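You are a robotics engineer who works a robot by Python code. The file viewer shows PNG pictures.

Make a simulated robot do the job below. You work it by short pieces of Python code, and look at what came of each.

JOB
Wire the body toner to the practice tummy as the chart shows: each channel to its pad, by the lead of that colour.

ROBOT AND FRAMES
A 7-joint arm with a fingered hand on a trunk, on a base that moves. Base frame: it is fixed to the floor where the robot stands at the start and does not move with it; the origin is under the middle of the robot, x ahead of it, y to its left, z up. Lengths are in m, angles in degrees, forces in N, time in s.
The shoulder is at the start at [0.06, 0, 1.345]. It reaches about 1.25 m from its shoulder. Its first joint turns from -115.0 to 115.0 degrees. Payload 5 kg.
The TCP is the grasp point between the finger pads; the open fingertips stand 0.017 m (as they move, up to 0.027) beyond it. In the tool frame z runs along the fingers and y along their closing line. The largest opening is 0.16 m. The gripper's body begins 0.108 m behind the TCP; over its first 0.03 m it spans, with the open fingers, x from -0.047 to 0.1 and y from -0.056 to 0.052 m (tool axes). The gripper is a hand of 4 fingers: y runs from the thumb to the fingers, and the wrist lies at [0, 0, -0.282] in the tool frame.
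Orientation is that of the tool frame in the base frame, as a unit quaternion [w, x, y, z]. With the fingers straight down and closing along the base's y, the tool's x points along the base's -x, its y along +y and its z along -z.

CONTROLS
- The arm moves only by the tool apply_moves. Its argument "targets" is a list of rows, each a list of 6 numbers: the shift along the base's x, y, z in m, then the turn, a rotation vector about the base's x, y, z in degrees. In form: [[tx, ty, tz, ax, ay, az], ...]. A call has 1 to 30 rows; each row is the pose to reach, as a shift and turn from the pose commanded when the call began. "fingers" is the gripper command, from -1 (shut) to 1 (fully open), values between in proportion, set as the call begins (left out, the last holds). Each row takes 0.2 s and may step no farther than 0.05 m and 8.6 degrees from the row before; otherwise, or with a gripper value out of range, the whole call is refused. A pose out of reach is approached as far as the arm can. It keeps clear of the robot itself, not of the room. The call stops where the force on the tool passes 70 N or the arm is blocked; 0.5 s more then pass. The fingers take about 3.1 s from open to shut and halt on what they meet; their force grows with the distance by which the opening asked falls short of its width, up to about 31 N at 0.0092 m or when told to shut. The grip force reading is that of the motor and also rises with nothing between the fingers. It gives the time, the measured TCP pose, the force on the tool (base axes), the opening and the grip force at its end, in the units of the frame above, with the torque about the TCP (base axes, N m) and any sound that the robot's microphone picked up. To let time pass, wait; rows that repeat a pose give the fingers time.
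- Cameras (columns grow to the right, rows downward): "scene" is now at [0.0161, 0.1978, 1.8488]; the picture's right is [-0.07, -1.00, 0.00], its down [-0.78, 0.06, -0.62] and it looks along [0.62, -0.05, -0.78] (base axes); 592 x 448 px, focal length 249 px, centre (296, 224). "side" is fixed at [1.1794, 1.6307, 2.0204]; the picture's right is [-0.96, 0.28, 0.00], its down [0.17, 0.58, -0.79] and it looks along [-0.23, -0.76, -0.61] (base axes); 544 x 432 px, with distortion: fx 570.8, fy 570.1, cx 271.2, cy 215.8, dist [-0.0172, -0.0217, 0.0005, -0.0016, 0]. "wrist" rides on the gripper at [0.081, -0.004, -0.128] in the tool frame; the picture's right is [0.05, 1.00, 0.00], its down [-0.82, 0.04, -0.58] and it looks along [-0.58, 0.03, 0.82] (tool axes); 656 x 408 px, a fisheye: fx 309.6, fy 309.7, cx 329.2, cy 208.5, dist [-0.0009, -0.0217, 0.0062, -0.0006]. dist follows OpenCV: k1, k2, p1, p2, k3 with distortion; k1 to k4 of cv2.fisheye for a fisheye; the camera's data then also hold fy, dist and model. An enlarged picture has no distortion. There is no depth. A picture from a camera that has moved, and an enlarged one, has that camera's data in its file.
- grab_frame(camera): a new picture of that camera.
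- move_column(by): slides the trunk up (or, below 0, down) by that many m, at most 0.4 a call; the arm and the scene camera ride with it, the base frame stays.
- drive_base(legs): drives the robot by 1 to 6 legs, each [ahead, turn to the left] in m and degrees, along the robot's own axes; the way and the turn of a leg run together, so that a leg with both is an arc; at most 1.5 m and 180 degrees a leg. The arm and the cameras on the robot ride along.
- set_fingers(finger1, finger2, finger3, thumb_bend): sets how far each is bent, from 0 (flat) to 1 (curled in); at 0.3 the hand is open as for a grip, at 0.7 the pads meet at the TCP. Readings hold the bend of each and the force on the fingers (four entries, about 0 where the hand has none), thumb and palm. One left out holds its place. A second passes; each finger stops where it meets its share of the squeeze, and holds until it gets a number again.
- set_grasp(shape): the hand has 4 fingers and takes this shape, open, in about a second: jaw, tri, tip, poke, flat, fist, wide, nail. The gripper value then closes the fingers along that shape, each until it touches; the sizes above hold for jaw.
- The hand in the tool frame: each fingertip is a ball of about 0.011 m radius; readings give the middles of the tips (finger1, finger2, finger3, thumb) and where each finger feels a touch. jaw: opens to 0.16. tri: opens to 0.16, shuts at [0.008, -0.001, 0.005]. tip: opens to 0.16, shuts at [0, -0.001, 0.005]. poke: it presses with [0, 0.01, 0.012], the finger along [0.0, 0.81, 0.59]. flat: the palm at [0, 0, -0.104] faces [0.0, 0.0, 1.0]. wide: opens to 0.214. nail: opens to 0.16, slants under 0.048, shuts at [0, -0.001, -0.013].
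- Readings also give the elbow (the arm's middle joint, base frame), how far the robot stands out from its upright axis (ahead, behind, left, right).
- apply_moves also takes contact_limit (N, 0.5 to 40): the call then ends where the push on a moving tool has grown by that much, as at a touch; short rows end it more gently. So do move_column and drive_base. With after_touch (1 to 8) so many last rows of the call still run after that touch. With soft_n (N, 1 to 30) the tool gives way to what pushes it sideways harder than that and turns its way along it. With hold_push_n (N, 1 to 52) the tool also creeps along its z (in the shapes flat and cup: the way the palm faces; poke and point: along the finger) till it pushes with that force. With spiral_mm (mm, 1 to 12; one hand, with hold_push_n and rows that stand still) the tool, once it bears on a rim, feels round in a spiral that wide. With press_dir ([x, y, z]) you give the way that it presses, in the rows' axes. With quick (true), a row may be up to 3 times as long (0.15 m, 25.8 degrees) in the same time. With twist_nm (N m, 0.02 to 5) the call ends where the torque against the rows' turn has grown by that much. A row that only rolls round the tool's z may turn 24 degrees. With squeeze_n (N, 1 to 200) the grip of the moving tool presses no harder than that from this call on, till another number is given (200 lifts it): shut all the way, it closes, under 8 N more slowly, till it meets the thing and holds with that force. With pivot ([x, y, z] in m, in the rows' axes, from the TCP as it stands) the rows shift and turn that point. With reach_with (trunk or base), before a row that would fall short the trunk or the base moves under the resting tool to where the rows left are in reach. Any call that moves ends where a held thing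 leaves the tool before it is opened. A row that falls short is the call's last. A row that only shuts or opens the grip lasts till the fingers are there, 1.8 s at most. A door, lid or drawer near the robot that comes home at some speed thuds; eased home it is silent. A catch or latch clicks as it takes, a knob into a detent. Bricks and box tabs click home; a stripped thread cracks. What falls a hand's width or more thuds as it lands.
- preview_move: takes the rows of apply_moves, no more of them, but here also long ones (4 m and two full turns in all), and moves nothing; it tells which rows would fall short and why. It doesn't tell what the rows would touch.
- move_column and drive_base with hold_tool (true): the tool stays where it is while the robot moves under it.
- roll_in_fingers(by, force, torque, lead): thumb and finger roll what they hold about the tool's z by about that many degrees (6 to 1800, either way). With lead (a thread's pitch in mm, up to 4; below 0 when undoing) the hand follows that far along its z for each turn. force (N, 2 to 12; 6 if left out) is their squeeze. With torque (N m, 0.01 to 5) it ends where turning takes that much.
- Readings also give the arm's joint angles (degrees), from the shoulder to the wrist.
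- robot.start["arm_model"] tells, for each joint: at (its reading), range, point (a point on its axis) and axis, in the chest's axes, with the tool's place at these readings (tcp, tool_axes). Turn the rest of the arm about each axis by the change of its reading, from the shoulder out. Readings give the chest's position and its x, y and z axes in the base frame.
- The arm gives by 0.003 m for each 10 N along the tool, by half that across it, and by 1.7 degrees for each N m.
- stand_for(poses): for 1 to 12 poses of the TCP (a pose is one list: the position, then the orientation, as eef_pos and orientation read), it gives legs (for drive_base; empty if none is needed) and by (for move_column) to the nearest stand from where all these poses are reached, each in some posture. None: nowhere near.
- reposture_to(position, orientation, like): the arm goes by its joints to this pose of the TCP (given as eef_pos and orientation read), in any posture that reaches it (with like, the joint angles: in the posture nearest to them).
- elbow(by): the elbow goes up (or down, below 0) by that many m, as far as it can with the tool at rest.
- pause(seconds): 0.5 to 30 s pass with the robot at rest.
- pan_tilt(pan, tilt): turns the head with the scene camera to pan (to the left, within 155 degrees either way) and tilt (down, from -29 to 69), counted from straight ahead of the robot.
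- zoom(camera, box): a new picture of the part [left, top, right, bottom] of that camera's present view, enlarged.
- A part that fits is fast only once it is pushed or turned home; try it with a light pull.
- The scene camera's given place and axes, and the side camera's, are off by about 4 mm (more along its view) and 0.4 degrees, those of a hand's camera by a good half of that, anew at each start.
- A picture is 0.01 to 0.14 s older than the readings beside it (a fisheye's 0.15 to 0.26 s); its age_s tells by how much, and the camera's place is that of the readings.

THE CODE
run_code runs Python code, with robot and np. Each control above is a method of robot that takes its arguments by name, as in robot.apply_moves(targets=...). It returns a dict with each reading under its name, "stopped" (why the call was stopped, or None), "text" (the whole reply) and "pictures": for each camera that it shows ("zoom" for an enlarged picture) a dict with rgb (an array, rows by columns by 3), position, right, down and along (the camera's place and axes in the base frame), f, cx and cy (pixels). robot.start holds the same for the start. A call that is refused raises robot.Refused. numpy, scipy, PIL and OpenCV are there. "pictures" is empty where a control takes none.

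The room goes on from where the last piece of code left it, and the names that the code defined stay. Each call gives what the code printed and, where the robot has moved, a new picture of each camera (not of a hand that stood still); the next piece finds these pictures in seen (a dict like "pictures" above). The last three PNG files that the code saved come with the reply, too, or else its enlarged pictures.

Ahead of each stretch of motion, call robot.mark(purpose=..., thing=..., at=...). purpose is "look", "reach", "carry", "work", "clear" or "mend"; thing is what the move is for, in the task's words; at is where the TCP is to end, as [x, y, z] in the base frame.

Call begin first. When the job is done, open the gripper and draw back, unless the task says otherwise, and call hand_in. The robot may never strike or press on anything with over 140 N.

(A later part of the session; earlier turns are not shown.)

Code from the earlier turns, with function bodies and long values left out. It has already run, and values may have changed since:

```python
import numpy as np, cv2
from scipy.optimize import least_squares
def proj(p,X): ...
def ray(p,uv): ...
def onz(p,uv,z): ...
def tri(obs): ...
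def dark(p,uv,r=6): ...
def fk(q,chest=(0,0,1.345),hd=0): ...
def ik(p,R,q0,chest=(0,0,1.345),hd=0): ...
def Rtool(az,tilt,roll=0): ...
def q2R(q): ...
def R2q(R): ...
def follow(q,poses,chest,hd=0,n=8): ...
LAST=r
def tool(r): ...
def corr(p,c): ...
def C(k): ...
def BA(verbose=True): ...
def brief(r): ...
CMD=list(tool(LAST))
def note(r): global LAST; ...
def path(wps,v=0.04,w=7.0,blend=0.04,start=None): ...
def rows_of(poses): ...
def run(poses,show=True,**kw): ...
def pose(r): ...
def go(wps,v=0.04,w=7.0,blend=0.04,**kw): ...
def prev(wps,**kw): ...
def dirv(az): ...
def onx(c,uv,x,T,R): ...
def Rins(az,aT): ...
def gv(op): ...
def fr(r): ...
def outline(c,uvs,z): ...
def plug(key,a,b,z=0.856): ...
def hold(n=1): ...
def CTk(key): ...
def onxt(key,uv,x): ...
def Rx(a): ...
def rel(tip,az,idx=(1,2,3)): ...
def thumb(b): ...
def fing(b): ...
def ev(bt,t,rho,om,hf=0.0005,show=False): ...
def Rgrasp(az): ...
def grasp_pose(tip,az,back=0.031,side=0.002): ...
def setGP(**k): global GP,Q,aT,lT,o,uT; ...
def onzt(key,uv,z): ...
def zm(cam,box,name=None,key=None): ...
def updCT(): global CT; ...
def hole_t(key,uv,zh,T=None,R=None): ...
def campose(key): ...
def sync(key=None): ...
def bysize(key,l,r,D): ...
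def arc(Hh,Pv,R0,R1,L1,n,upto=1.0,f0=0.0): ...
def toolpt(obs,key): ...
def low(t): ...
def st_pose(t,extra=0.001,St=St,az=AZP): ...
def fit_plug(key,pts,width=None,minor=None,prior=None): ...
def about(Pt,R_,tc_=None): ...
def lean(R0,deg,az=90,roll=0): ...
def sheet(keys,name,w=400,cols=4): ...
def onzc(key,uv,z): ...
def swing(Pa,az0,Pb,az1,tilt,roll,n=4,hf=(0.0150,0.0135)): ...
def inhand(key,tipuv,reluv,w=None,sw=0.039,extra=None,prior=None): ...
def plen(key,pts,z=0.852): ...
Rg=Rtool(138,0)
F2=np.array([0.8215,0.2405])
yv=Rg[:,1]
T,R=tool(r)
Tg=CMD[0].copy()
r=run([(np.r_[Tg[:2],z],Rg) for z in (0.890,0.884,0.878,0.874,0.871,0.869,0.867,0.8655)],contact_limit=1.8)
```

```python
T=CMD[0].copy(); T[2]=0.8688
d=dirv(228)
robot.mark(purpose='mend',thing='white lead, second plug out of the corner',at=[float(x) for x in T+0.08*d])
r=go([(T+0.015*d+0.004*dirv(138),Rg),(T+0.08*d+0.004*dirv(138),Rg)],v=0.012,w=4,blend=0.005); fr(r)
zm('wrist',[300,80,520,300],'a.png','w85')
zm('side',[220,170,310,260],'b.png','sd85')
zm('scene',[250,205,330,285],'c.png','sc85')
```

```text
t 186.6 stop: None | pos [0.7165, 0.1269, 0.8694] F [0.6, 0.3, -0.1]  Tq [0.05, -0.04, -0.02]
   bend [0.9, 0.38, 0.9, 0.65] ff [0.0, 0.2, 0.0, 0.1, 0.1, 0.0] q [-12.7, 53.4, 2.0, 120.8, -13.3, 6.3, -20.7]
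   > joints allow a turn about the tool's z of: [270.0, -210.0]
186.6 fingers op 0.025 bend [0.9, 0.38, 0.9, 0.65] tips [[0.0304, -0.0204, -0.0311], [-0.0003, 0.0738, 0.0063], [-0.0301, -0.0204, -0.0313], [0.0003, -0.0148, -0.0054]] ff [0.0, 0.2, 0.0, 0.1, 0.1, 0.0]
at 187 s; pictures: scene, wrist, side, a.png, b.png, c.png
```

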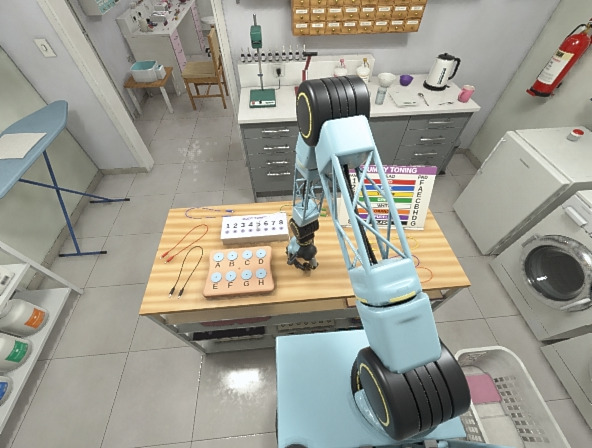

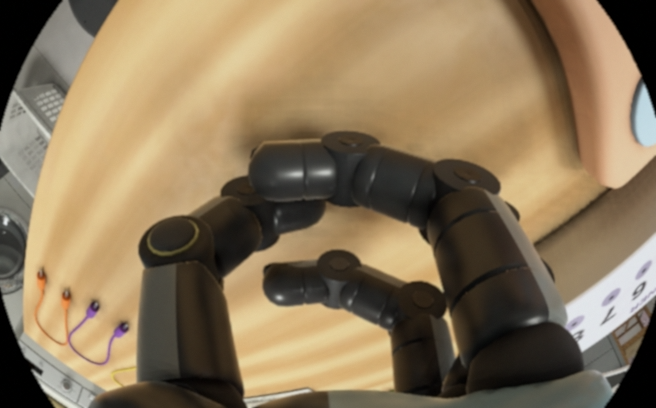

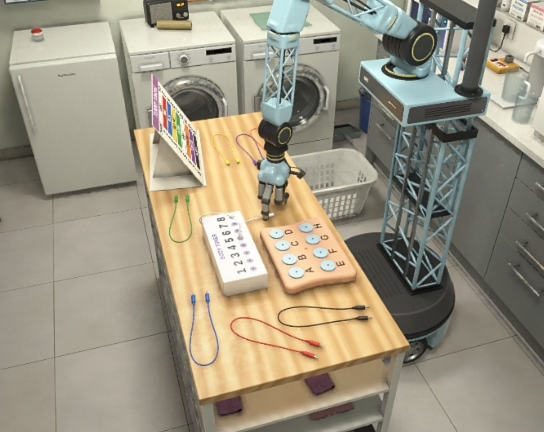

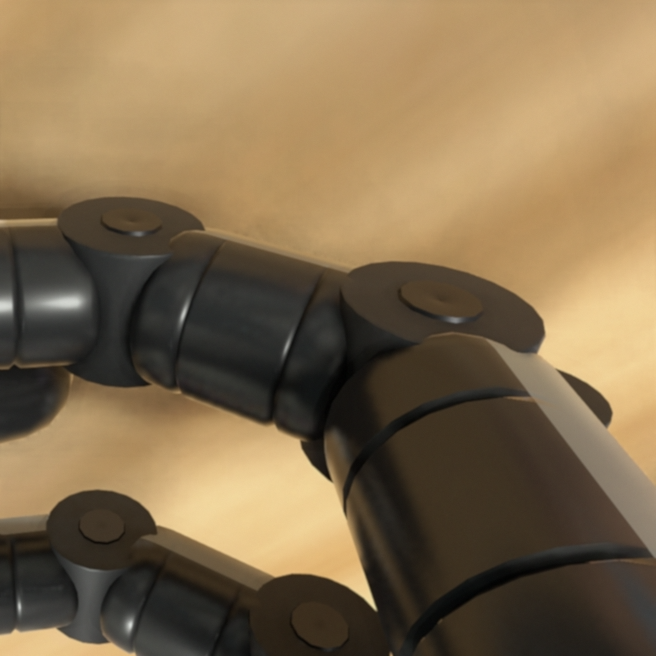

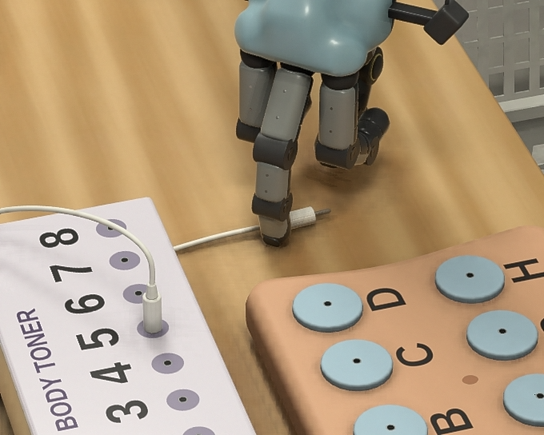

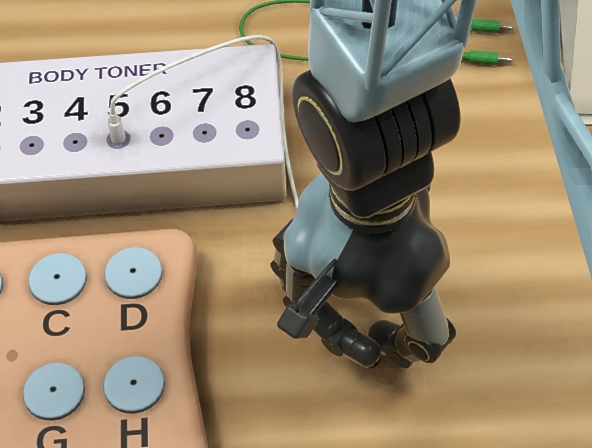

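```python
c=C('sd85')
for n,uv,z in [('tip',(329,211),0.856),('shoulder',(314,215),0.856),('cable',(258,229),0.854),('cable',(215,239),0.853),('cable',(178,248),0.852)]: print(n,onz(c,uv,z))
T,R=tool(LAST); print(T+R@np.array(LAST['fingertips'][1]))
```

```text
tip [0.7234 0.1641 0.856 ]
shoulder [0.7348 0.1655 0.856 ]
cable [0.776  0.1672 0.854 ]
cable [0.8073 0.1683 0.853 ]
cable [0.8341 0.1695 0.852 ]
[0.7664 0.1812 0.8628]
at 187 s; pictures: none, as the robot has not moved
```

```python
T=CMD[0].copy()
T1=T+np.array([-0.018,-0.068,0])
robot.mark(purpose='mend',thing='white lead, second plug out of the corner',at=[float(x) for x in T1])
r=go([(T1,Rg)],v=0.014,w=4)
Rn=Rtool(185,0)
robot.mark(purpose='reach',thing='white lead, second plug',at=[0.745,0.10,0.87])
r=go([(T1+[0.002,0.004,0.025],Rg),(np.array([0.735,0.095,0.935]),Rn)],v=0.025,w=7,blend=0.015)
r=note(robot.set_grasp(shape='tip')); fr(r)
zm('wrist',[240,60,420,240],'a.png','w86')
zm('side',[220,160,310,250],'b.png','sd86')
```

```text
t 188.6 stop: None | pos [0.6981, 0.0585, 0.8696] F [-0.2, 0.0, 0.3]  Tq [0.0, -0.01, 0.03]
   bend [0.9, 0.38, 0.9, 0.65] ff [0.0, 0.0, 0.0, 0.0, 0.1, 0.1] q [-6.8, 52.8, 0.6, 124.9, -16.5, 2.8, -24.2]
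   > joints allow a turn about the tool's z of: [290.0, -210.0]
t 191.0 stop: None | pos [0.735, 0.0966, 0.935] F [-0.5, -0.5, 0.0]  Tq [-0.02, -0.01, 0.02]
   bend [0.9, 0.38, 0.9, 0.65] ff [0.1, 0.1, 0.0, 0.1, 0.1, 0.0] q [-0.7, 46.6, 11.7, 122.0, -36.4, 15.0, -50.7]
   > joints allow a turn about the tool's z of: [320.0, -150.0]
191.9 tip op 0.1592 bend [0.03, 0.3, 0.02, 0.31] tips [[0.0305, 0.1228, -0.0119], [0.0, 0.0902, 0.006], [-0.03, 0.1238, -0.0152], [-0.0003, -0.0875, 0.0063]] ff [0.0, 0.0, 0.1, 0.0, 0.0, 0.1]
at 192 s; pictures: scene, wrist, side, a.png, b.png
```

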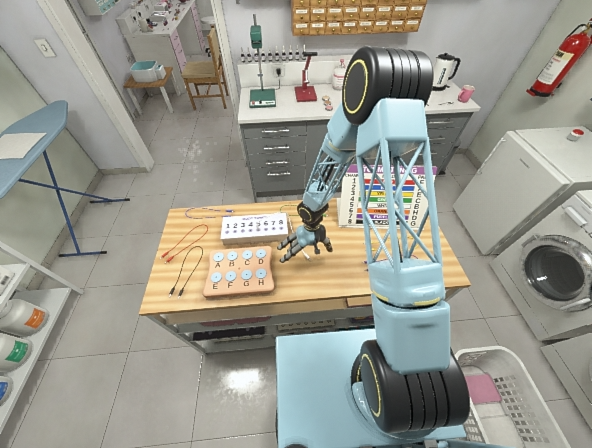

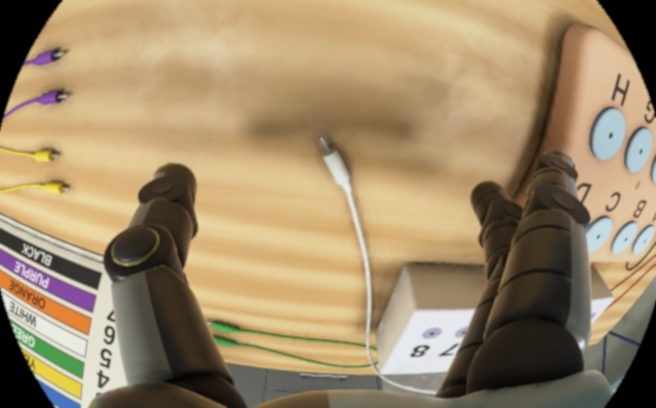

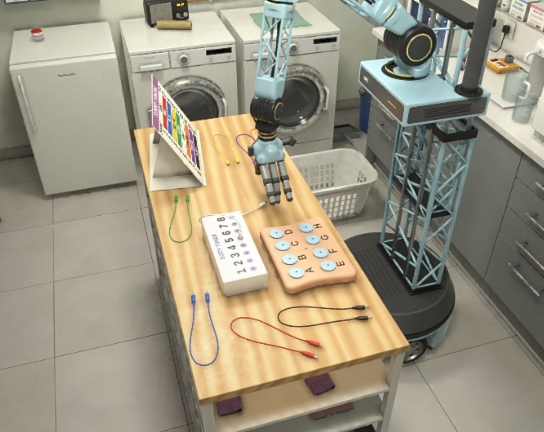

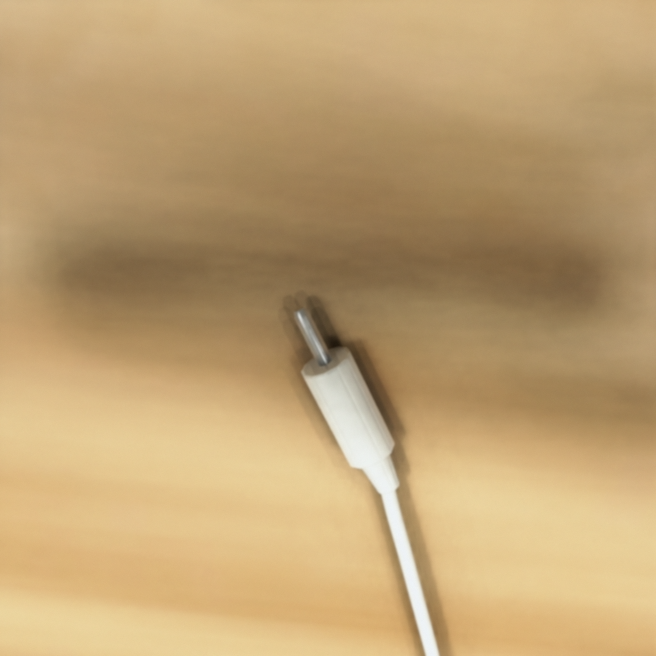

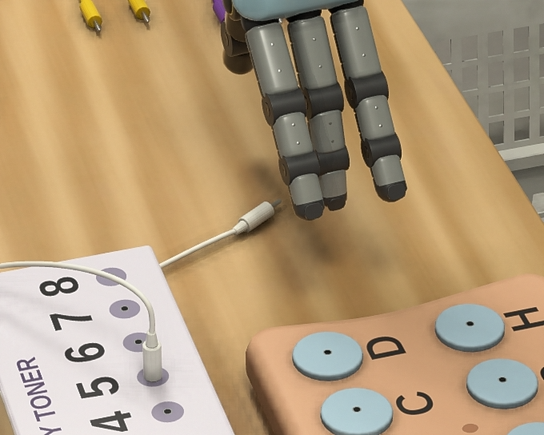

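```python
ZP=0.8556
def plugc(key,a,b,z=ZP):
    t=onzc(key,a,z); k=onzc(key,b,z); az=np.degrees(np.arctan2(*(t-k)[1::-1]))%360
    print('tip',t,'az %.1f len %.4f'%(az,np.linalg.norm(t-k))); return t,az
def pinchpose(tip,az,s=0.032,haz=None):
    R=Rtool(az if haz is None else haz,0); Pq=tip-s*dirv(az)
    T=Pq-R@np.array([0,-0.0015,0]); T[2]=tip[2]-0.006+0.0193
    return T,R
def outer(T,R):
    return [np.round(T+R@np.array(p),3) for p in ((0.03,0.125,-0.015),(-0.03,0.125,-0.015))]
tip,az=plugc('w86',(297,310),(388,490))
T0,R0=pinchpose(tip,az); print(T0,outer(T0,R0))
```

```text
tip [0.7373 0.088  0.8556] az 212.9 len 0.0508
[0.7634 0.1066 0.8689] [array([0.67 , 0.195, 0.884]), array([0.721, 0.228, 0.884])]
at 192 s; pictures: none, as the robot has not moved
```

```python
robot.mark(purpose='reach',thing='white lead, second plug',at=[float(x) for x in T0])
r=go([(T0+[0,0,0.035],R0),(T0+[0,0,0.006],R0)],v=0.012,w=4,blend=0.02,fingers=gv(0.022),squeeze_n=200); fr(r)
zm('wrist',[270,110,390,230],'a.png','w87')
```

```text
t 194.6 stop: None | pos [0.7642, 0.1077, 0.8745] F [-0.5, 0.1, 0.1]  Tq [0.03, 0.0, 0.01]
   bend [0.03, 0.64, 0.0, 0.62] ff [0.0, 0.0, 0.0, 0.0, 0.0, 0.0] q [0.6, 55.1, 14.1, 115.4, -48.8, 15.5, -67.5]
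   > joints allow a turn about the tool's z of: [350.0, -120.0]
194.6 tip op 0.0256 bend [0.03, 0.64, 0.0, 0.62] tips [[0.0302, 0.1209, -0.0127], [0.0002, 0.0221, 0.0065], [-0.0297, 0.1252, -0.0152], [0.0009, -0.0293, 0.0057]] ff [0.0, 0.0, 0.0, 0.0, 0.0, 0.0]
at 195 s; pictures: scene, wrist, side, a.png
```

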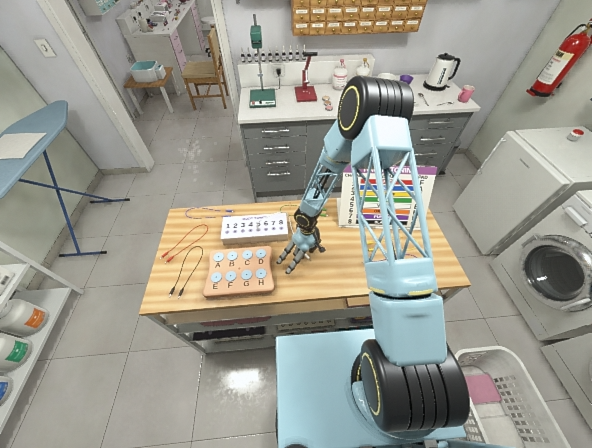

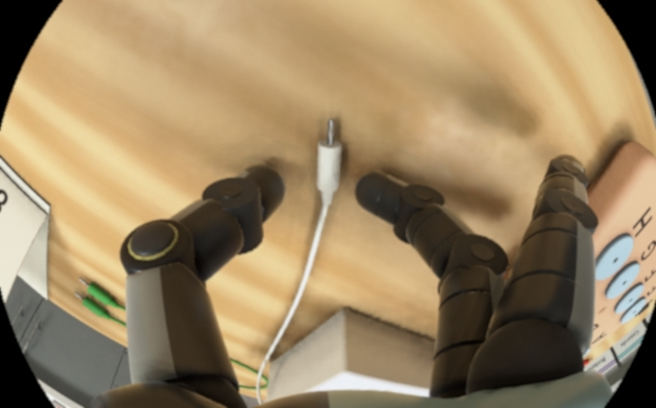

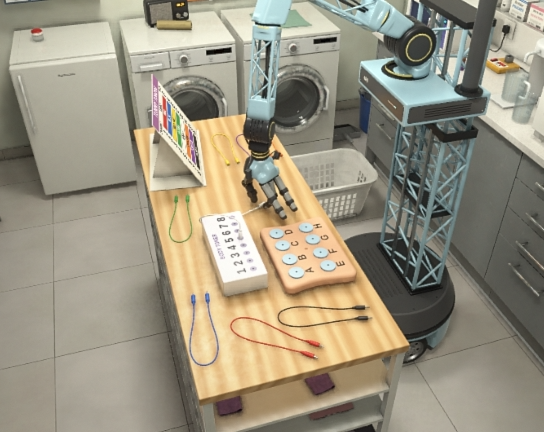

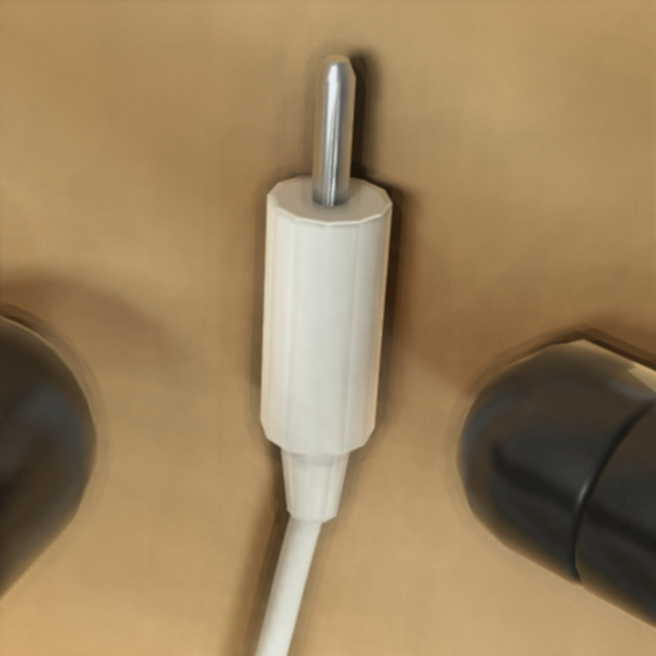

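```python
tip,az=plugc('w87',(338,56),(311,515))
T0,R0=pinchpose(tip,az,s=0.031)
r=run([(T0+[0,0,d],R0) for d in (0.003,0.0015,0.0005,-0.0005,-0.0015,-0.0025)],contact_limit=1.3); fr(r)
T1,R1=CMD[0].copy(),CMD[1].copy(); print(T1-T0)
r=run([(T1,R1)],fingers=gv(0.001),squeeze_n=3); fr(r)
zm('wrist',[270,110,390,230],'a.png','w88')
```

```text
tip [0.7363 0.0873 0.8556] az 212.8 len 0.0514
t 196.4 stop: stopped in row 6: the force on the tool changed by as much as was asked; the commanded pose now lies on the row's line, as far along as the tool got | pos [0.7625, 0.1058, 0.8679] F [-0.4, -1.0, 1.2]  Tq [-0.04, -0.01, 0.01]
   bend [0.01, 0.65, 0.01, 0.64] ff [0.0, 0.2, 0.1, 0.0, 0.9, 0.0] q [0.1, 55.6, 13.3, 115.4, -49.1, 14.7, -67.1]
   > touch: [-, -, -, [-0.0015, -0.0256, 0.0189]]
   > joints allow a turn about the tool's z of: [350.0, -120.0]
   > stopped in row 6: the force on the tool changed by as much as was asked; the commanded pose now lies on the row's line, as far along as the tool got
196.4 tip op 0.0216 bend [0.01, 0.65, 0.01, 0.64] tips [[0.0297, 0.1248, -0.0149], [-0.0004, 0.0212, 0.0053], [-0.0297, 0.1252, -0.0152], [-0.0002, -0.0228, 0.0039]] ff [0.0, 0.2, 0.1, 0.0, 0.9, 0.0]
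[ 0.001   0.0005 -0.001 ]
t 197.7 stop: None | pos [0.7627, 0.1057, 0.8681] F [0.5, -1.4, 1.0] [0.29, -0.27, 2.15] Tq [-0.03, -0.08, 0.02]
   bend [0.06, 0.69, 0.05, 0.68] ff [0.0, 2.4, 0.0, 0.0, 4.0, 0.1] q [0.1, 55.6, 13.2, 115.4, -49.1, 14.7, -67.0]
   > touch: [-, [0.0002, 0.0037, 0.0095], -, [-0.0006, -0.0108, 0.014]]
   > joints allow a turn about the tool's z of: [350.0, -120.0]
197.7 tip op 0.0057 bend [0.06, 0.69, 0.05, 0.68] tips [[0.0301, 0.1198, -0.0108], [-0.0004, 0.0117, 0.0056], [-0.0295, 0.1208, -0.0109], [-0.0008, -0.017, 0.0039]] ff [0.0, 2.4, 0.0, 0.0, 4.0, 0.1]
at 198 s; pictures: scene, wrist, side, a.png
```

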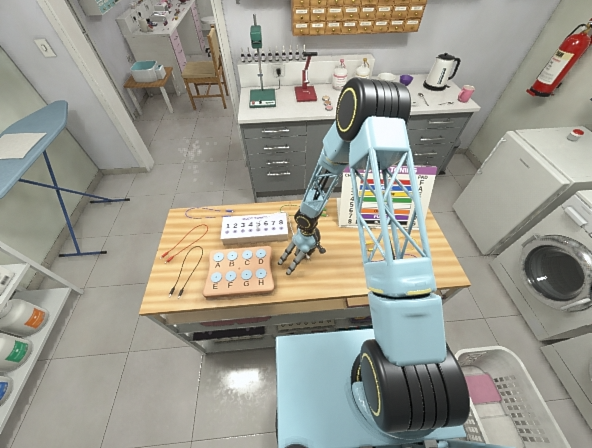

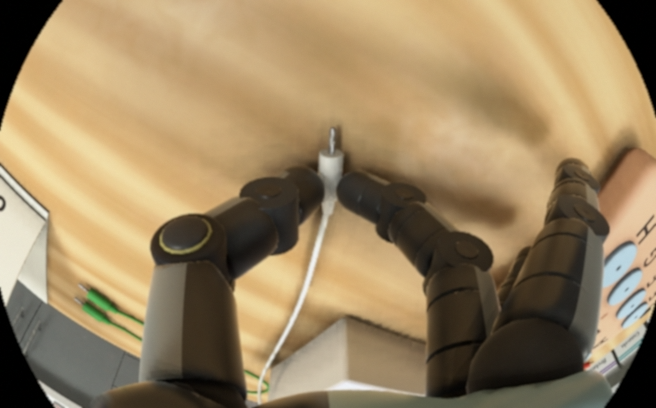

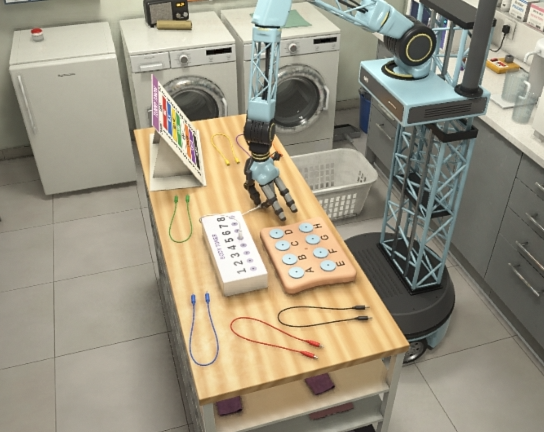

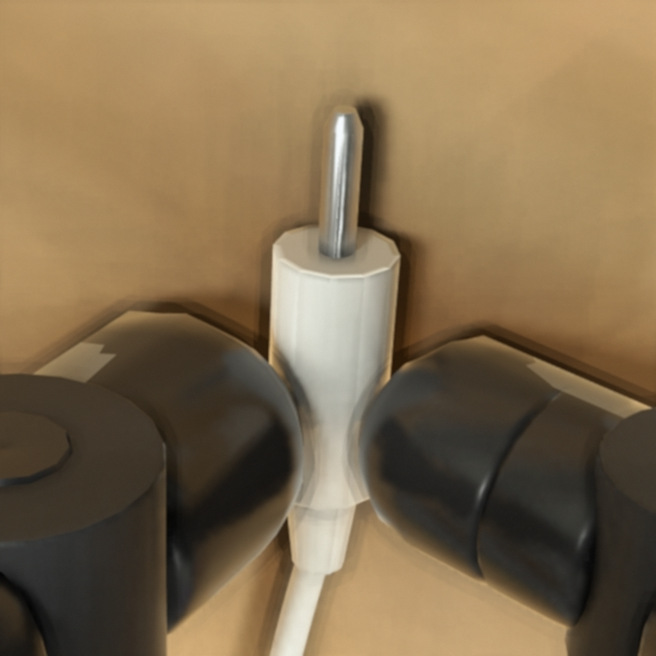

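```python
pT=np.array([0,-0.0015,0.0133])
def at(x,y,az,z):
    R=Rtool(az,0); T=np.array([x,y,0])-R@pT; T[2]=z; return T,R
zz=T1[2]+0.0008
wps=[at(0.68,0.095,168,zz),at(0.61,0.125,132,zz),at(0.578,0.158,113,zz)]
ps=path(wps,v=0.016,w=5,blend=0.03)
print(max(max(o[1] for o in outer(*p)) for p in ps),len(ps))
robot.mark(purpose='carry',thing='white lead, second plug to the table edge',at=[float(x) for x in wps[-1][0]])
r=run(ps); fr(r)
zm('wrist',[240,90,400,250],'a.png','w89')
zm('side',[200,150,340,270],'b.png','sd89')
```

```text
0.235 22
t 200.3 stop: stopped in row 11: the held thing left the tool; the commanded pose is now the measured one | pos [0.6849, 0.0977, 0.8699] F [-0.3, -0.2, -1.0]  Tq [0.02, 0.05, 0.0]
   bend [0.02, 0.7, 0.02, 0.7] ff [0.0, 0.1, 0.1, 0.1, 0.0, 0.0] q [-11.4, 52.6, 0.9, 126.0, -30.7, 1.8, -38.5]
   > joints allow a turn about the tool's z of: [320.0, -180.0]
   > stopped in row 11: the held thing left the tool; the commanded pose is now the measured one
200.3 tip op 0.0 bend [0.02, 0.7, 0.02, 0.7] tips [[0.0302, 0.124, -0.0137], [-0.0001, 0.0092, 0.0071], [-0.0302, 0.1224, -0.0128], [0.001, -0.0118, 0.0056]] ff [0.0, 0.1, 0.1, 0.1, 0.0, 0.0]
at 200 s; pictures: scene, wrist, side, a.png, b.png
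```

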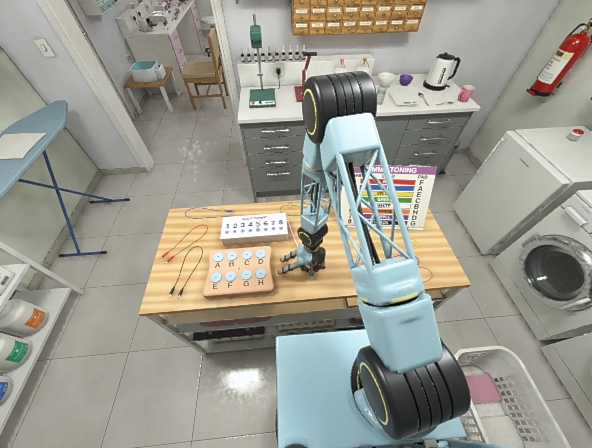

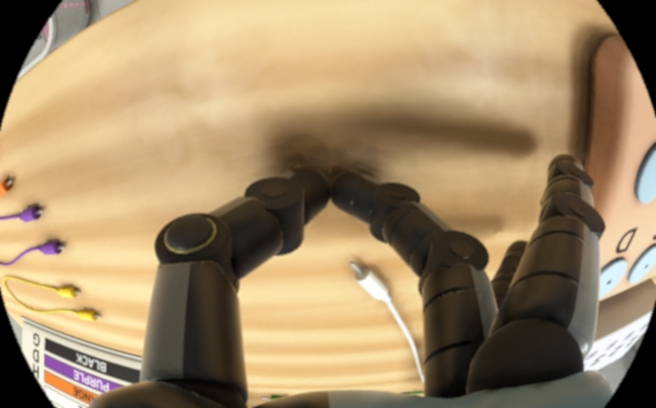

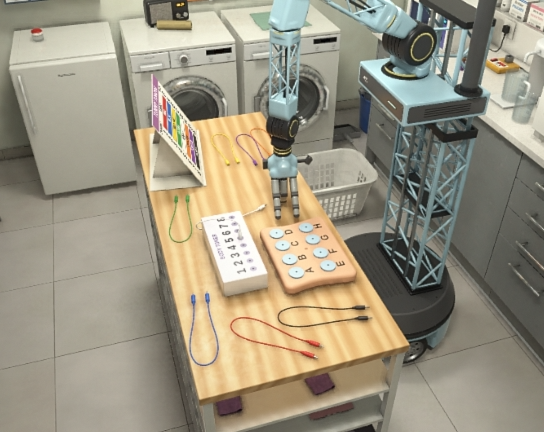

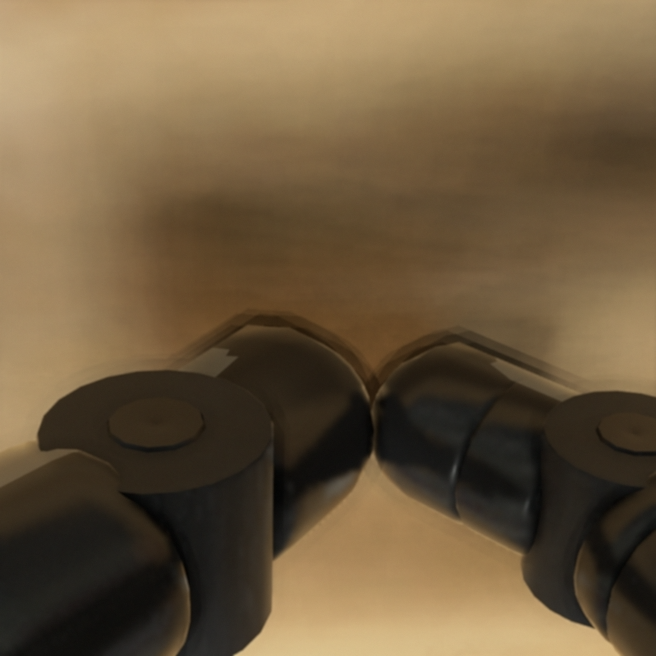

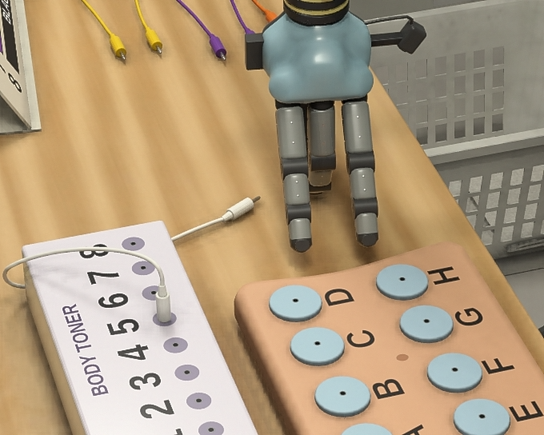

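```python
zm('wrist',[320,240,420,340],'a.png','w90')
T,R=CMD
robot.mark(purpose='mend',thing='white lead, second plug',at=[0.762,0.105,0.85])
Rn=Rtool(210,0)
r=go([(T+[0.01,0,0.02],R),(np.array([0.762,0.105,0.90]),Rn)],v=0.025,w=7,blend=0.015,fingers=1,squeeze_n=200)
r=note(robot.set_grasp(shape='nail')); fr(r)
zm('wrist',[270,90,410,230],'b.png','w91')
```

```text
t 202.4 stop: None | pos [0.7604, 0.106, 0.899] F [-1.0, -0.4, 0.5]  Tq [-0.02, -0.02, -0.04]
   bend [0.02, 0.3, 0.01, 0.3] ff [0.0, 0.0, 0.0, 0.1, 0.0, 0.1] q [1.9, 52.5, 15.6, 116.8, -47.3, 17.2, -66.5]
   > joints allow a turn about the tool's z of: [340.0, -130.0]
203.3 nail op 0.1595 bend [0.02, 0.3, 0.01, 0.3] tips [[0.0296, 0.1253, -0.0147], [-0.0002, 0.09, 0.0063], [-0.0304, 0.1255, -0.0152], [0.0003, -0.093, 0.0038]] ff [0.1, 0.0, 0.0, 0.0, 0.0, 0.1]
at 203 s; pictures: scene, wrist, side, a.png, b.png
```

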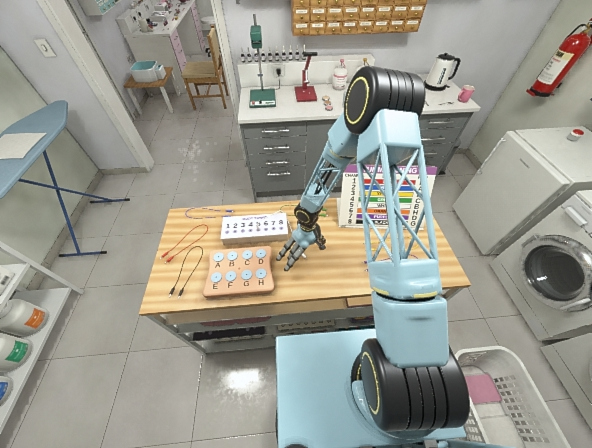

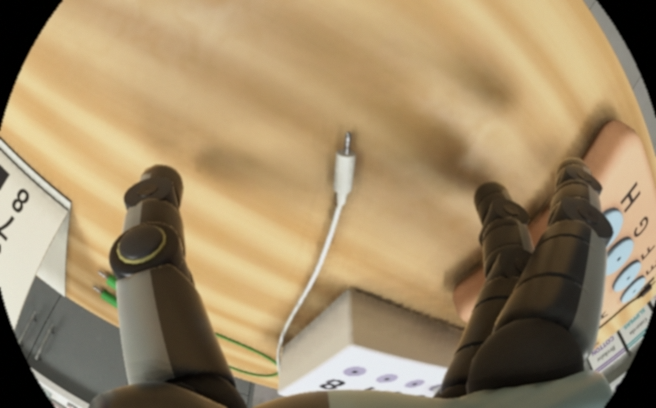

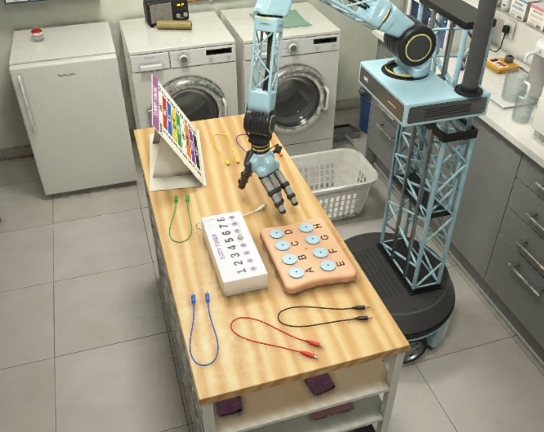

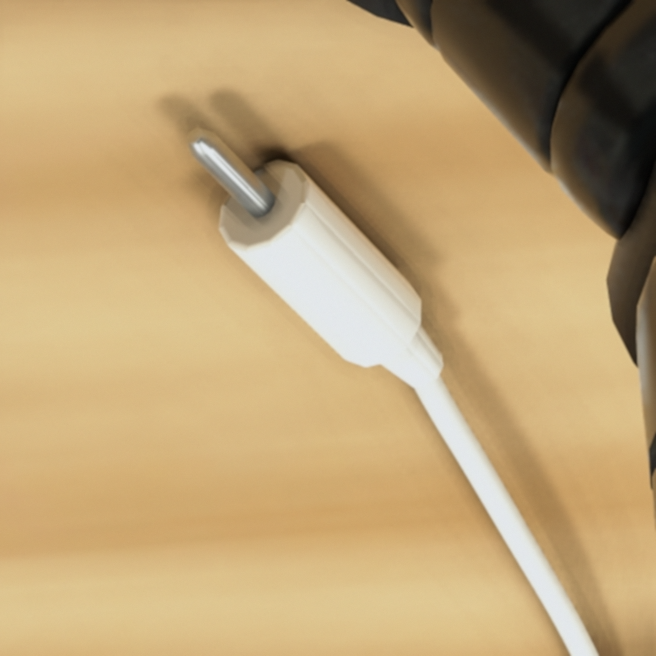

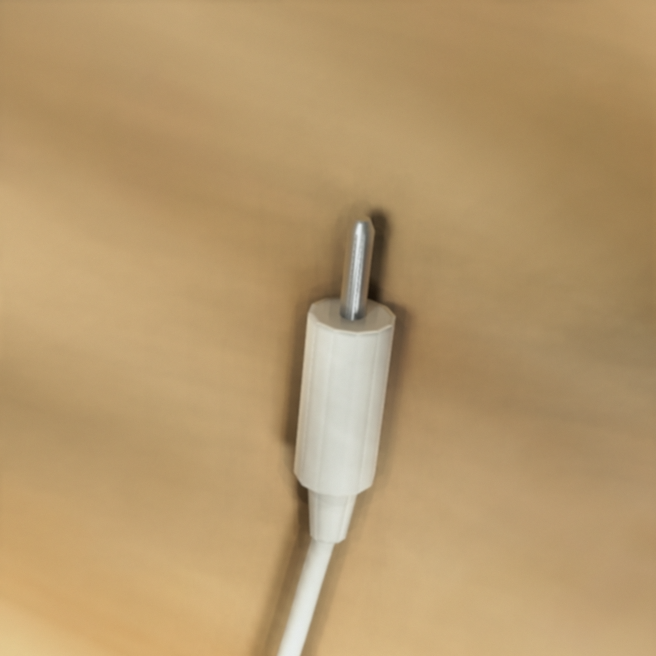

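```python
tip,az=plugc('w91',(362,216),(327,537))
def nailpose(tip,az,s=0.030):
    R=Rtool(az,0); T=tip-s*dirv(az)-R@np.array([0,-0.001,0]); T[2]=tip[2]-0.006-0.0005
    return T,R
T0,R0=nailpose(tip,az)
robot.mark(purpose='reach',thing='white lead, second plug',at=[float(x) for x in T0])
ps=path([(T0+[0,0,0.028],R0)],v=0.0022,w=2)+[(T0+[0,0,d],R0) for d in (0.026,0.023,0.019,0.015,0.012)]
print(len(ps))
r=run(ps,fingers=gv(0.021)); fr(r)
zm('wrist',[270,130,390,250],'a.png','w92')
```

```text
tip [0.7426 0.1047 0.8556] az 209.1 len 0.0517
20
t 207.7 stop: None | pos [0.7688, 0.1198, 0.8612] F [0.3, 0.2, -0.1]  Tq [-0.01, -0.03, 0.0]
   bend [0.02, 0.7, 0.02, 0.55] ff [0.0, 0.1, 0.0, 0.1, 0.0, 0.0] q [-1.4, 56.8, 13.3, 113.5, -47.6, 15.4, -64.0]
   > joints allow a turn about the tool's z of: [340.0, -130.0]
207.7 nail op 0.0205 bend [0.02, 0.7, 0.02, 0.55] tips [[0.0306, 0.1233, -0.0138], [-0.0001, 0.0196, -0.012], [-0.0301, 0.1244, -0.0146], [0.0004, -0.0242, -0.0135]] ff [0.0, 0.1, 0.0, 0.1, 0.0, 0.0]
at 208 s; pictures: scene, wrist, side, a.png
```

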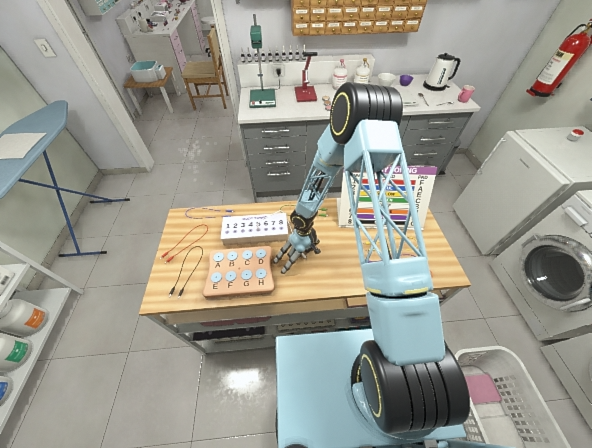

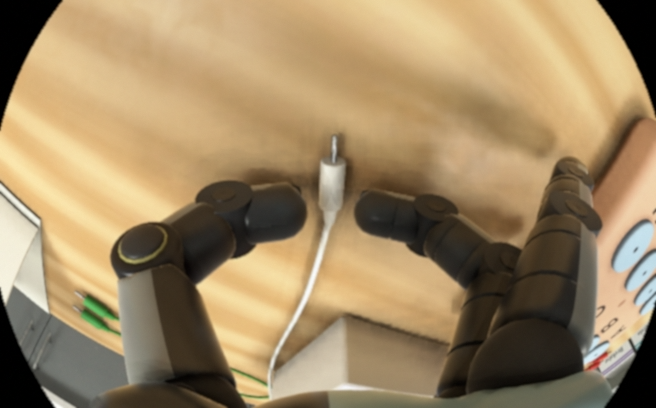

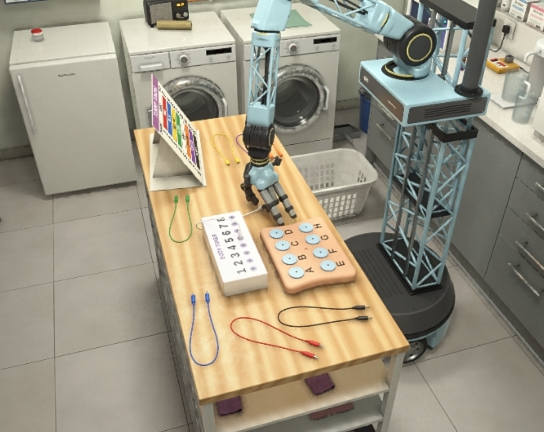

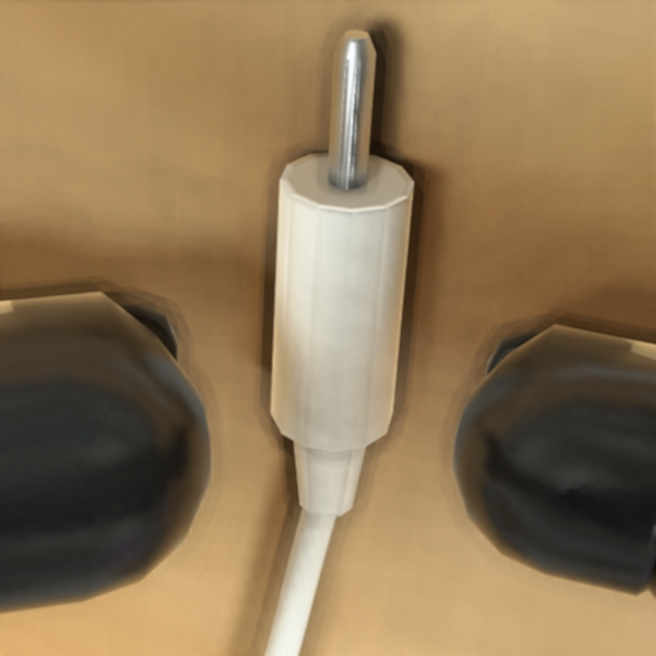

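```python
tip,az=plugc('w92',(358,31),(324,509))
T0,R0=nailpose(tip,az); T0+=0.001*dirv(az+90)
r=run([(T0+[0,0,d],R0) for d in (0.008,0.005,0.003)],show=False)
r=run([(T0+[0,0,0.003],R0)]*5,hold_push_n=3); fr(r)
T1,R1=CMD[0].copy(),CMD[1].copy()
r=run([(T1,R1)],fingers=-1,squeeze_n=5,hold_push_n=3); fr(r)
T1,R1=CMD[0].copy(),CMD[1].copy()
robot.mark(purpose='carry',thing='white lead, second plug to the toner edge',at=[0.864,0.245,0.913])
r=run([(T1+[0,0,d],R1) for d in (0.004,0.010,0.018,0.026)]); fr(r)
zm('wrist',[270,130,390,250],'a.png','w93')
```

```text
tip [0.7418 0.1057 0.8556] az 208.8 len 0.0518
t 209.9 stop: None | pos [0.7689, 0.1204, 0.8477] F [-0.4, -0.7, 2.8] [-0.11, -0.03, 0.44] Tq [0.01, 0.0, 0.01]
   bend [0.02, 0.71, 0.02, 0.55] ff [0.0, 1.5, 0.1, 0.0, 1.4, 0.0] q [-2.1, 58.1, 12.3, 112.9, -48.0, 14.4, -63.5]
   > touch: [-, [-0.0007, 0.0188, -0.002], -, [-0.0005, -0.0228, -0.0017]]
   > joints allow a turn about the tool's z of: [340.0, -130.0]
209.9 nail op 0.0209 bend [0.02, 0.71, 0.02, 0.55] tips [[0.0306, 0.1233, -0.0138], [-0.0001, 0.0196, -0.012], [-0.0301, 0.1244, -0.0146], [0.0004, -0.0226, -0.0144]] ff [0.0, 1.5, 0.1, 0.0, 1.4, 0.0]
t 210.6 stop: None | pos [0.769, 0.1205, 0.8475] F [-0.8, -0.5, 3.6]  Tq [-0.04, 0.0, 0.0]
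   bend [0.02, 0.73, 0.02, 0.58] ff [0.0, 1.2, 0.0, 0.0, 2.3, 0.0] q [-2.2, 58.1, 12.3, 112.9, -48.0, 14.4, -63.5]
   > touch: [-, [-0.0003, 0.0146, -0.0022], -, [-0.0001, -0.0181, -0.0014]]
   > joints allow a turn about the tool's z of: [340.0, -130.0]
210.6 nail op 0.0128 bend [0.02, 0.73, 0.02, 0.58] tips [[0.0306, 0.1233, -0.0138], [-0.0001, 0.0151, -0.0112], [-0.0301, 0.1244, -0.0146], [0.0001, -0.0181, -0.0134]] ff [0.0, 1.2, 0.0, 0.0, 2.3, 0.0]
t 212.0 stop: None | pos [0.7681, 0.1213, 0.8746] F [1.0, 0.5, 0.5]  Tq [-0.01, 0.05, -0.01]
   bend [0.16, 0.74, 0.15, 0.59] ff [0.1, 3.5, 0.0, 0.1, 3.3, 0.0] q [-0.7, 55.4, 14.2, 114.3, -47.2, 16.3, -64.4]
   > touch: [-, [-0.0002, 0.004, -0.0105], -, [0.0001, -0.0067, -0.0095]]
   > joints allow a turn about the tool's z of: [340.0, -130.0]
212.0 nail op 0.0067 bend [0.16, 0.74, 0.15, 0.59] tips [[0.0306, 0.1062, -0.0001], [-0.0003, 0.0124, -0.0114], [-0.0297, 0.1087, -0.0024], [0.0, -0.017, -0.0136]] ff [0.1, 3.5, 0.0, 0.1, 3.3, 0.0]
at 212 s; pictures: scene, wrist, side, a.png
```

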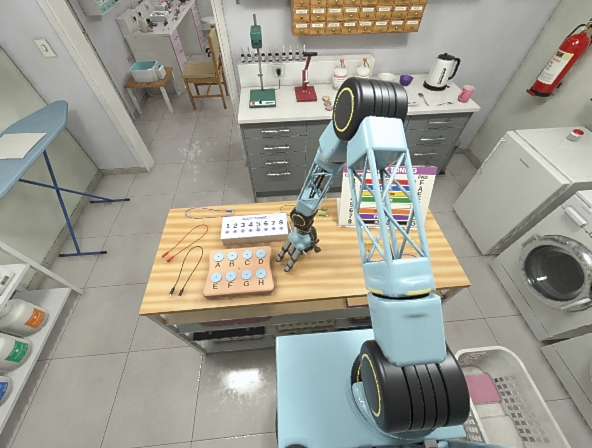

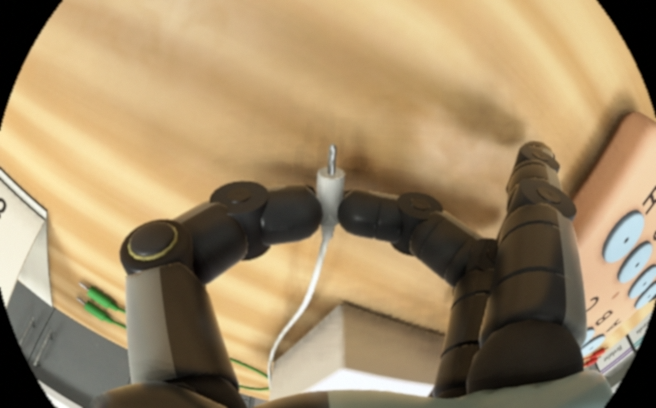

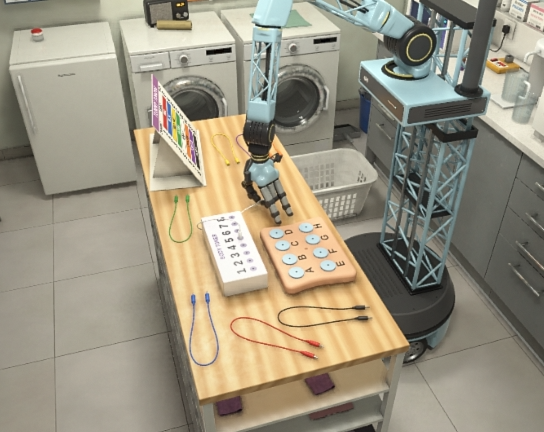

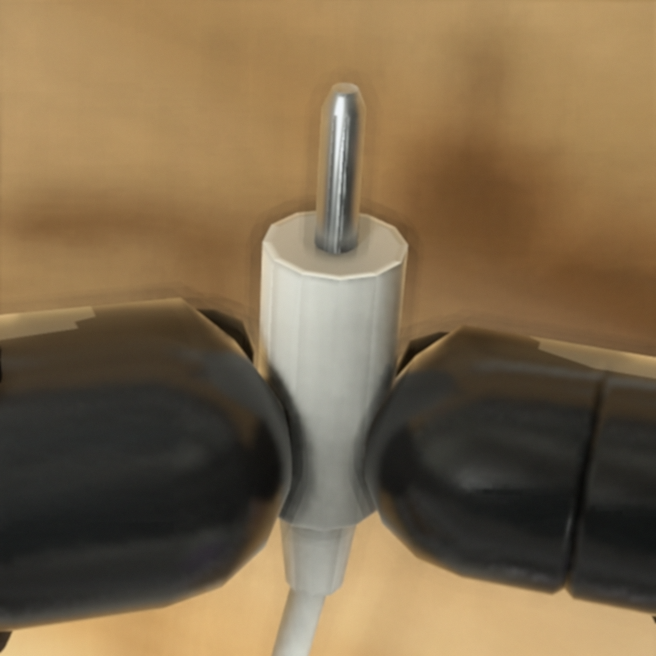

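```python
tT,aT=fit_plug('w93',{0:(346,86),0.014:(335,244),0.050:(314,588)},width=(0.015,146))
pT=tT-0.030*aT; print(pT)
def place(Pq,az,roll,tilt=0):
    R=Rtool(az,tilt,roll); return np.array(Pq)-R@pT,R
wps=[place((0.775,0.125,0.945),185,-3),place((0.83,0.19,0.965),115,-12),place((0.8625,0.243,0.955),90.5,-15),place((0.8625,0.245,0.931),90.5,-15)]
r=go(wps,v=0.025,w=7,blend=0.02); fr(r)
zm('wrist',[260,110,400,250],'a.png','w94')
zm('side',[195,175,295,275],'b.png','sd94')
```

```text
tip [ 0.0321 -0.0011 -0.0104] phi 89.0 skew 0.1 res [-0.2 -1.3  0.3  1.6 -0.1 -0.4 -0.5]
[ 0.0021 -0.0011 -0.0109]
t 216.4 stop: None | pos [0.8644, 0.2418, 0.9203] F [0.0, 0.5, -0.2]  Tq [0.0, -0.01, 0.02]
   bend [0.16, 0.74, 0.22, 0.59] ff [0.0, 3.4, 0.0, 0.1, 3.2, 0.0] q [-30.8, 53.1, -9.7, 107.2, 11.9, 6.5, 13.6]
   > touch: [-, [-0.0009, 0.0046, -0.0097], -, [-0.0006, -0.0061, -0.0097]]
   > joints allow a turn about the tool's z of: [210.0, -260.0]
216.4 nail op 0.0067 bend [0.16, 0.74, 0.22, 0.59] tips [[0.03, 0.1045, -0.0003], [-0.0003, 0.0124, -0.0114], [-0.03, 0.1001, 0.0019], [0.0, -0.017, -0.0136]] ff [0.0, 3.4, 0.0, 0.1, 3.2, 0.0]
at 216 s; pictures: scene, wrist, side, a.png, b.png
```

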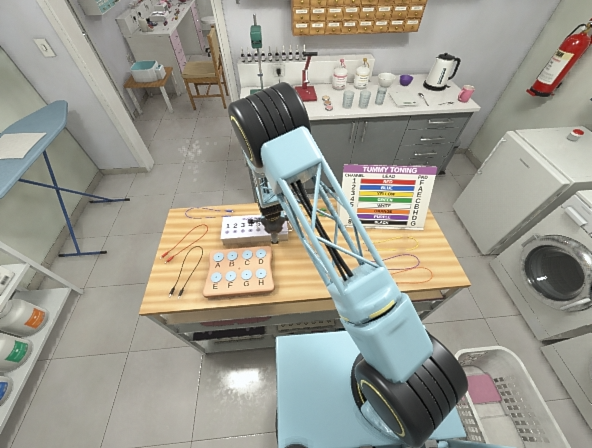

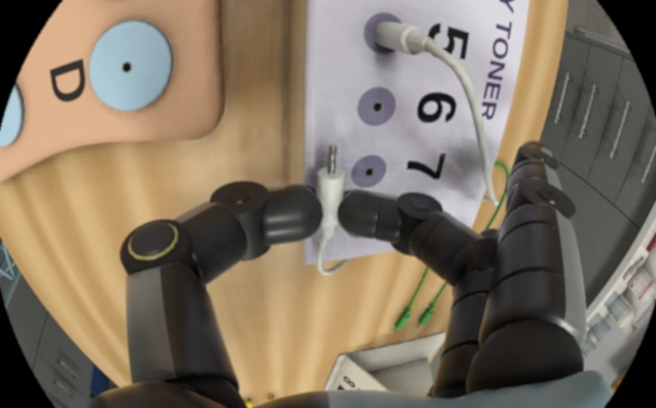

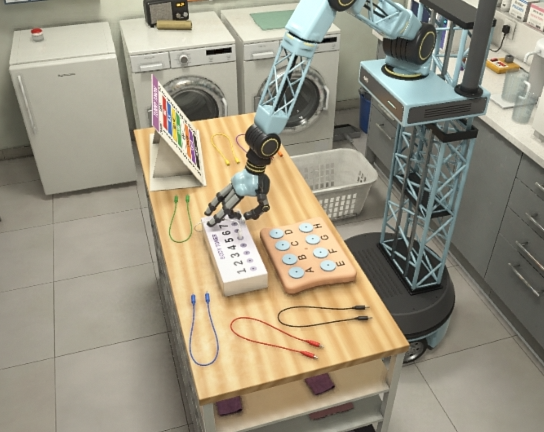

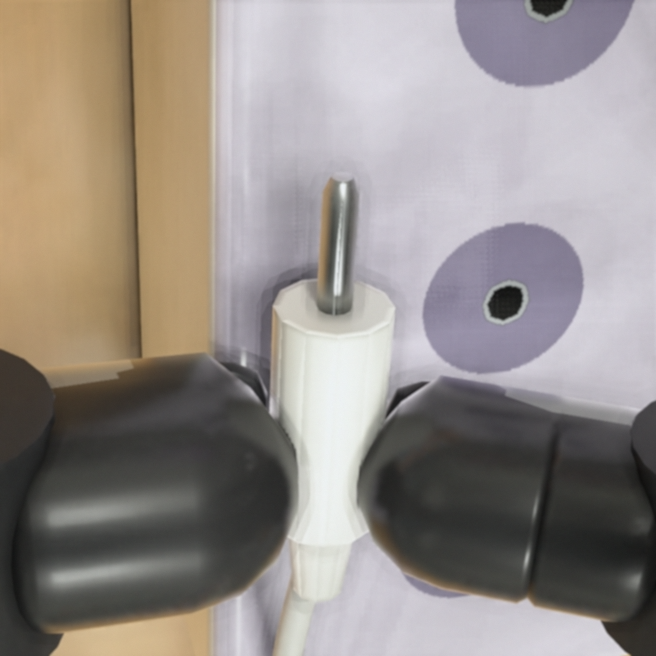

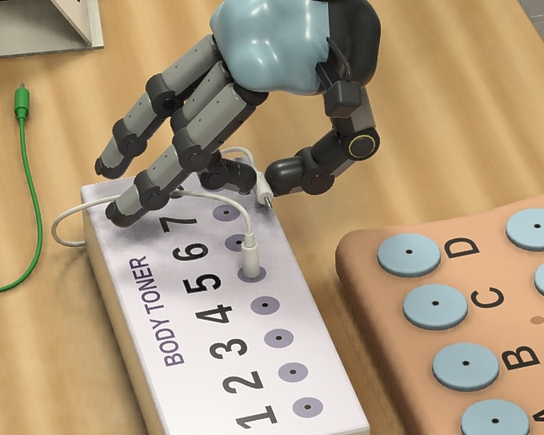

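```python
T,R=CMD
tT,aT=fit_plug('w94',{0:(342,177),0.014:(334,311),0.050:(319,594)},width=(0.015,123))
pT=tT-0.030*aT; print(T+R@pT,R@aT)
for z in (0.9115,0.9125,0.9135): print(z,onzc('w94',(506,302),z),onzc('w94',(548,4),z))
for uv in [(214,0),(214,330),(212,640)]: print('edge',onzc('w94',uv,0.9105))
def disc(key,pts,D=0.020,z0=0.9125):
    """fit a level circle of diameter D through outline points; returns its centre in the CMD frame"""
    def f(x): return [np.linalg.norm(onzc(key,p,x[2])[:2]-x[:2])-D/2 for p in pts]
    c0=np.mean([onzc(key,p,z0) for p in pts],0)
    s=least_squares(f,c0,x_scale=1e-3); return s.x,np.round(s.fun*1e3,2)
print(disc('w94',[(423,315),(583,277),(524,223),(484,373),(445,255),(562,340)]))
```

```text
tip [ 0.0321 -0.0012 -0.0113] phi 90.5 skew -0.4 res [-0.2 -0.4  0.2  0.5 -0.1 -0.1 -0.2]
[0.8626 0.245  0.9312] [-0.0182  0.9998  0.006 ]
0.9115 [0.8895 0.2492 0.9115] [0.8891 0.2839 0.9115]
0.9125 [0.889  0.2498 0.9125] [0.8886 0.2842 0.9125]
0.9135 [0.8885 0.2503 0.9135] [0.8881 0.2845 0.9135]
edge [0.8543 0.2847 0.9105]
edge [0.8548 0.2479 0.9105]
edge [0.8552 0.2009 0.9105]
(array([0.8886, 0.2501, 0.9127]), array([-0.11, -0.15, -0.17, -0.19,  0.29,  0.31]))
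at 216 s; pictures: none, as the robot has not moved
```

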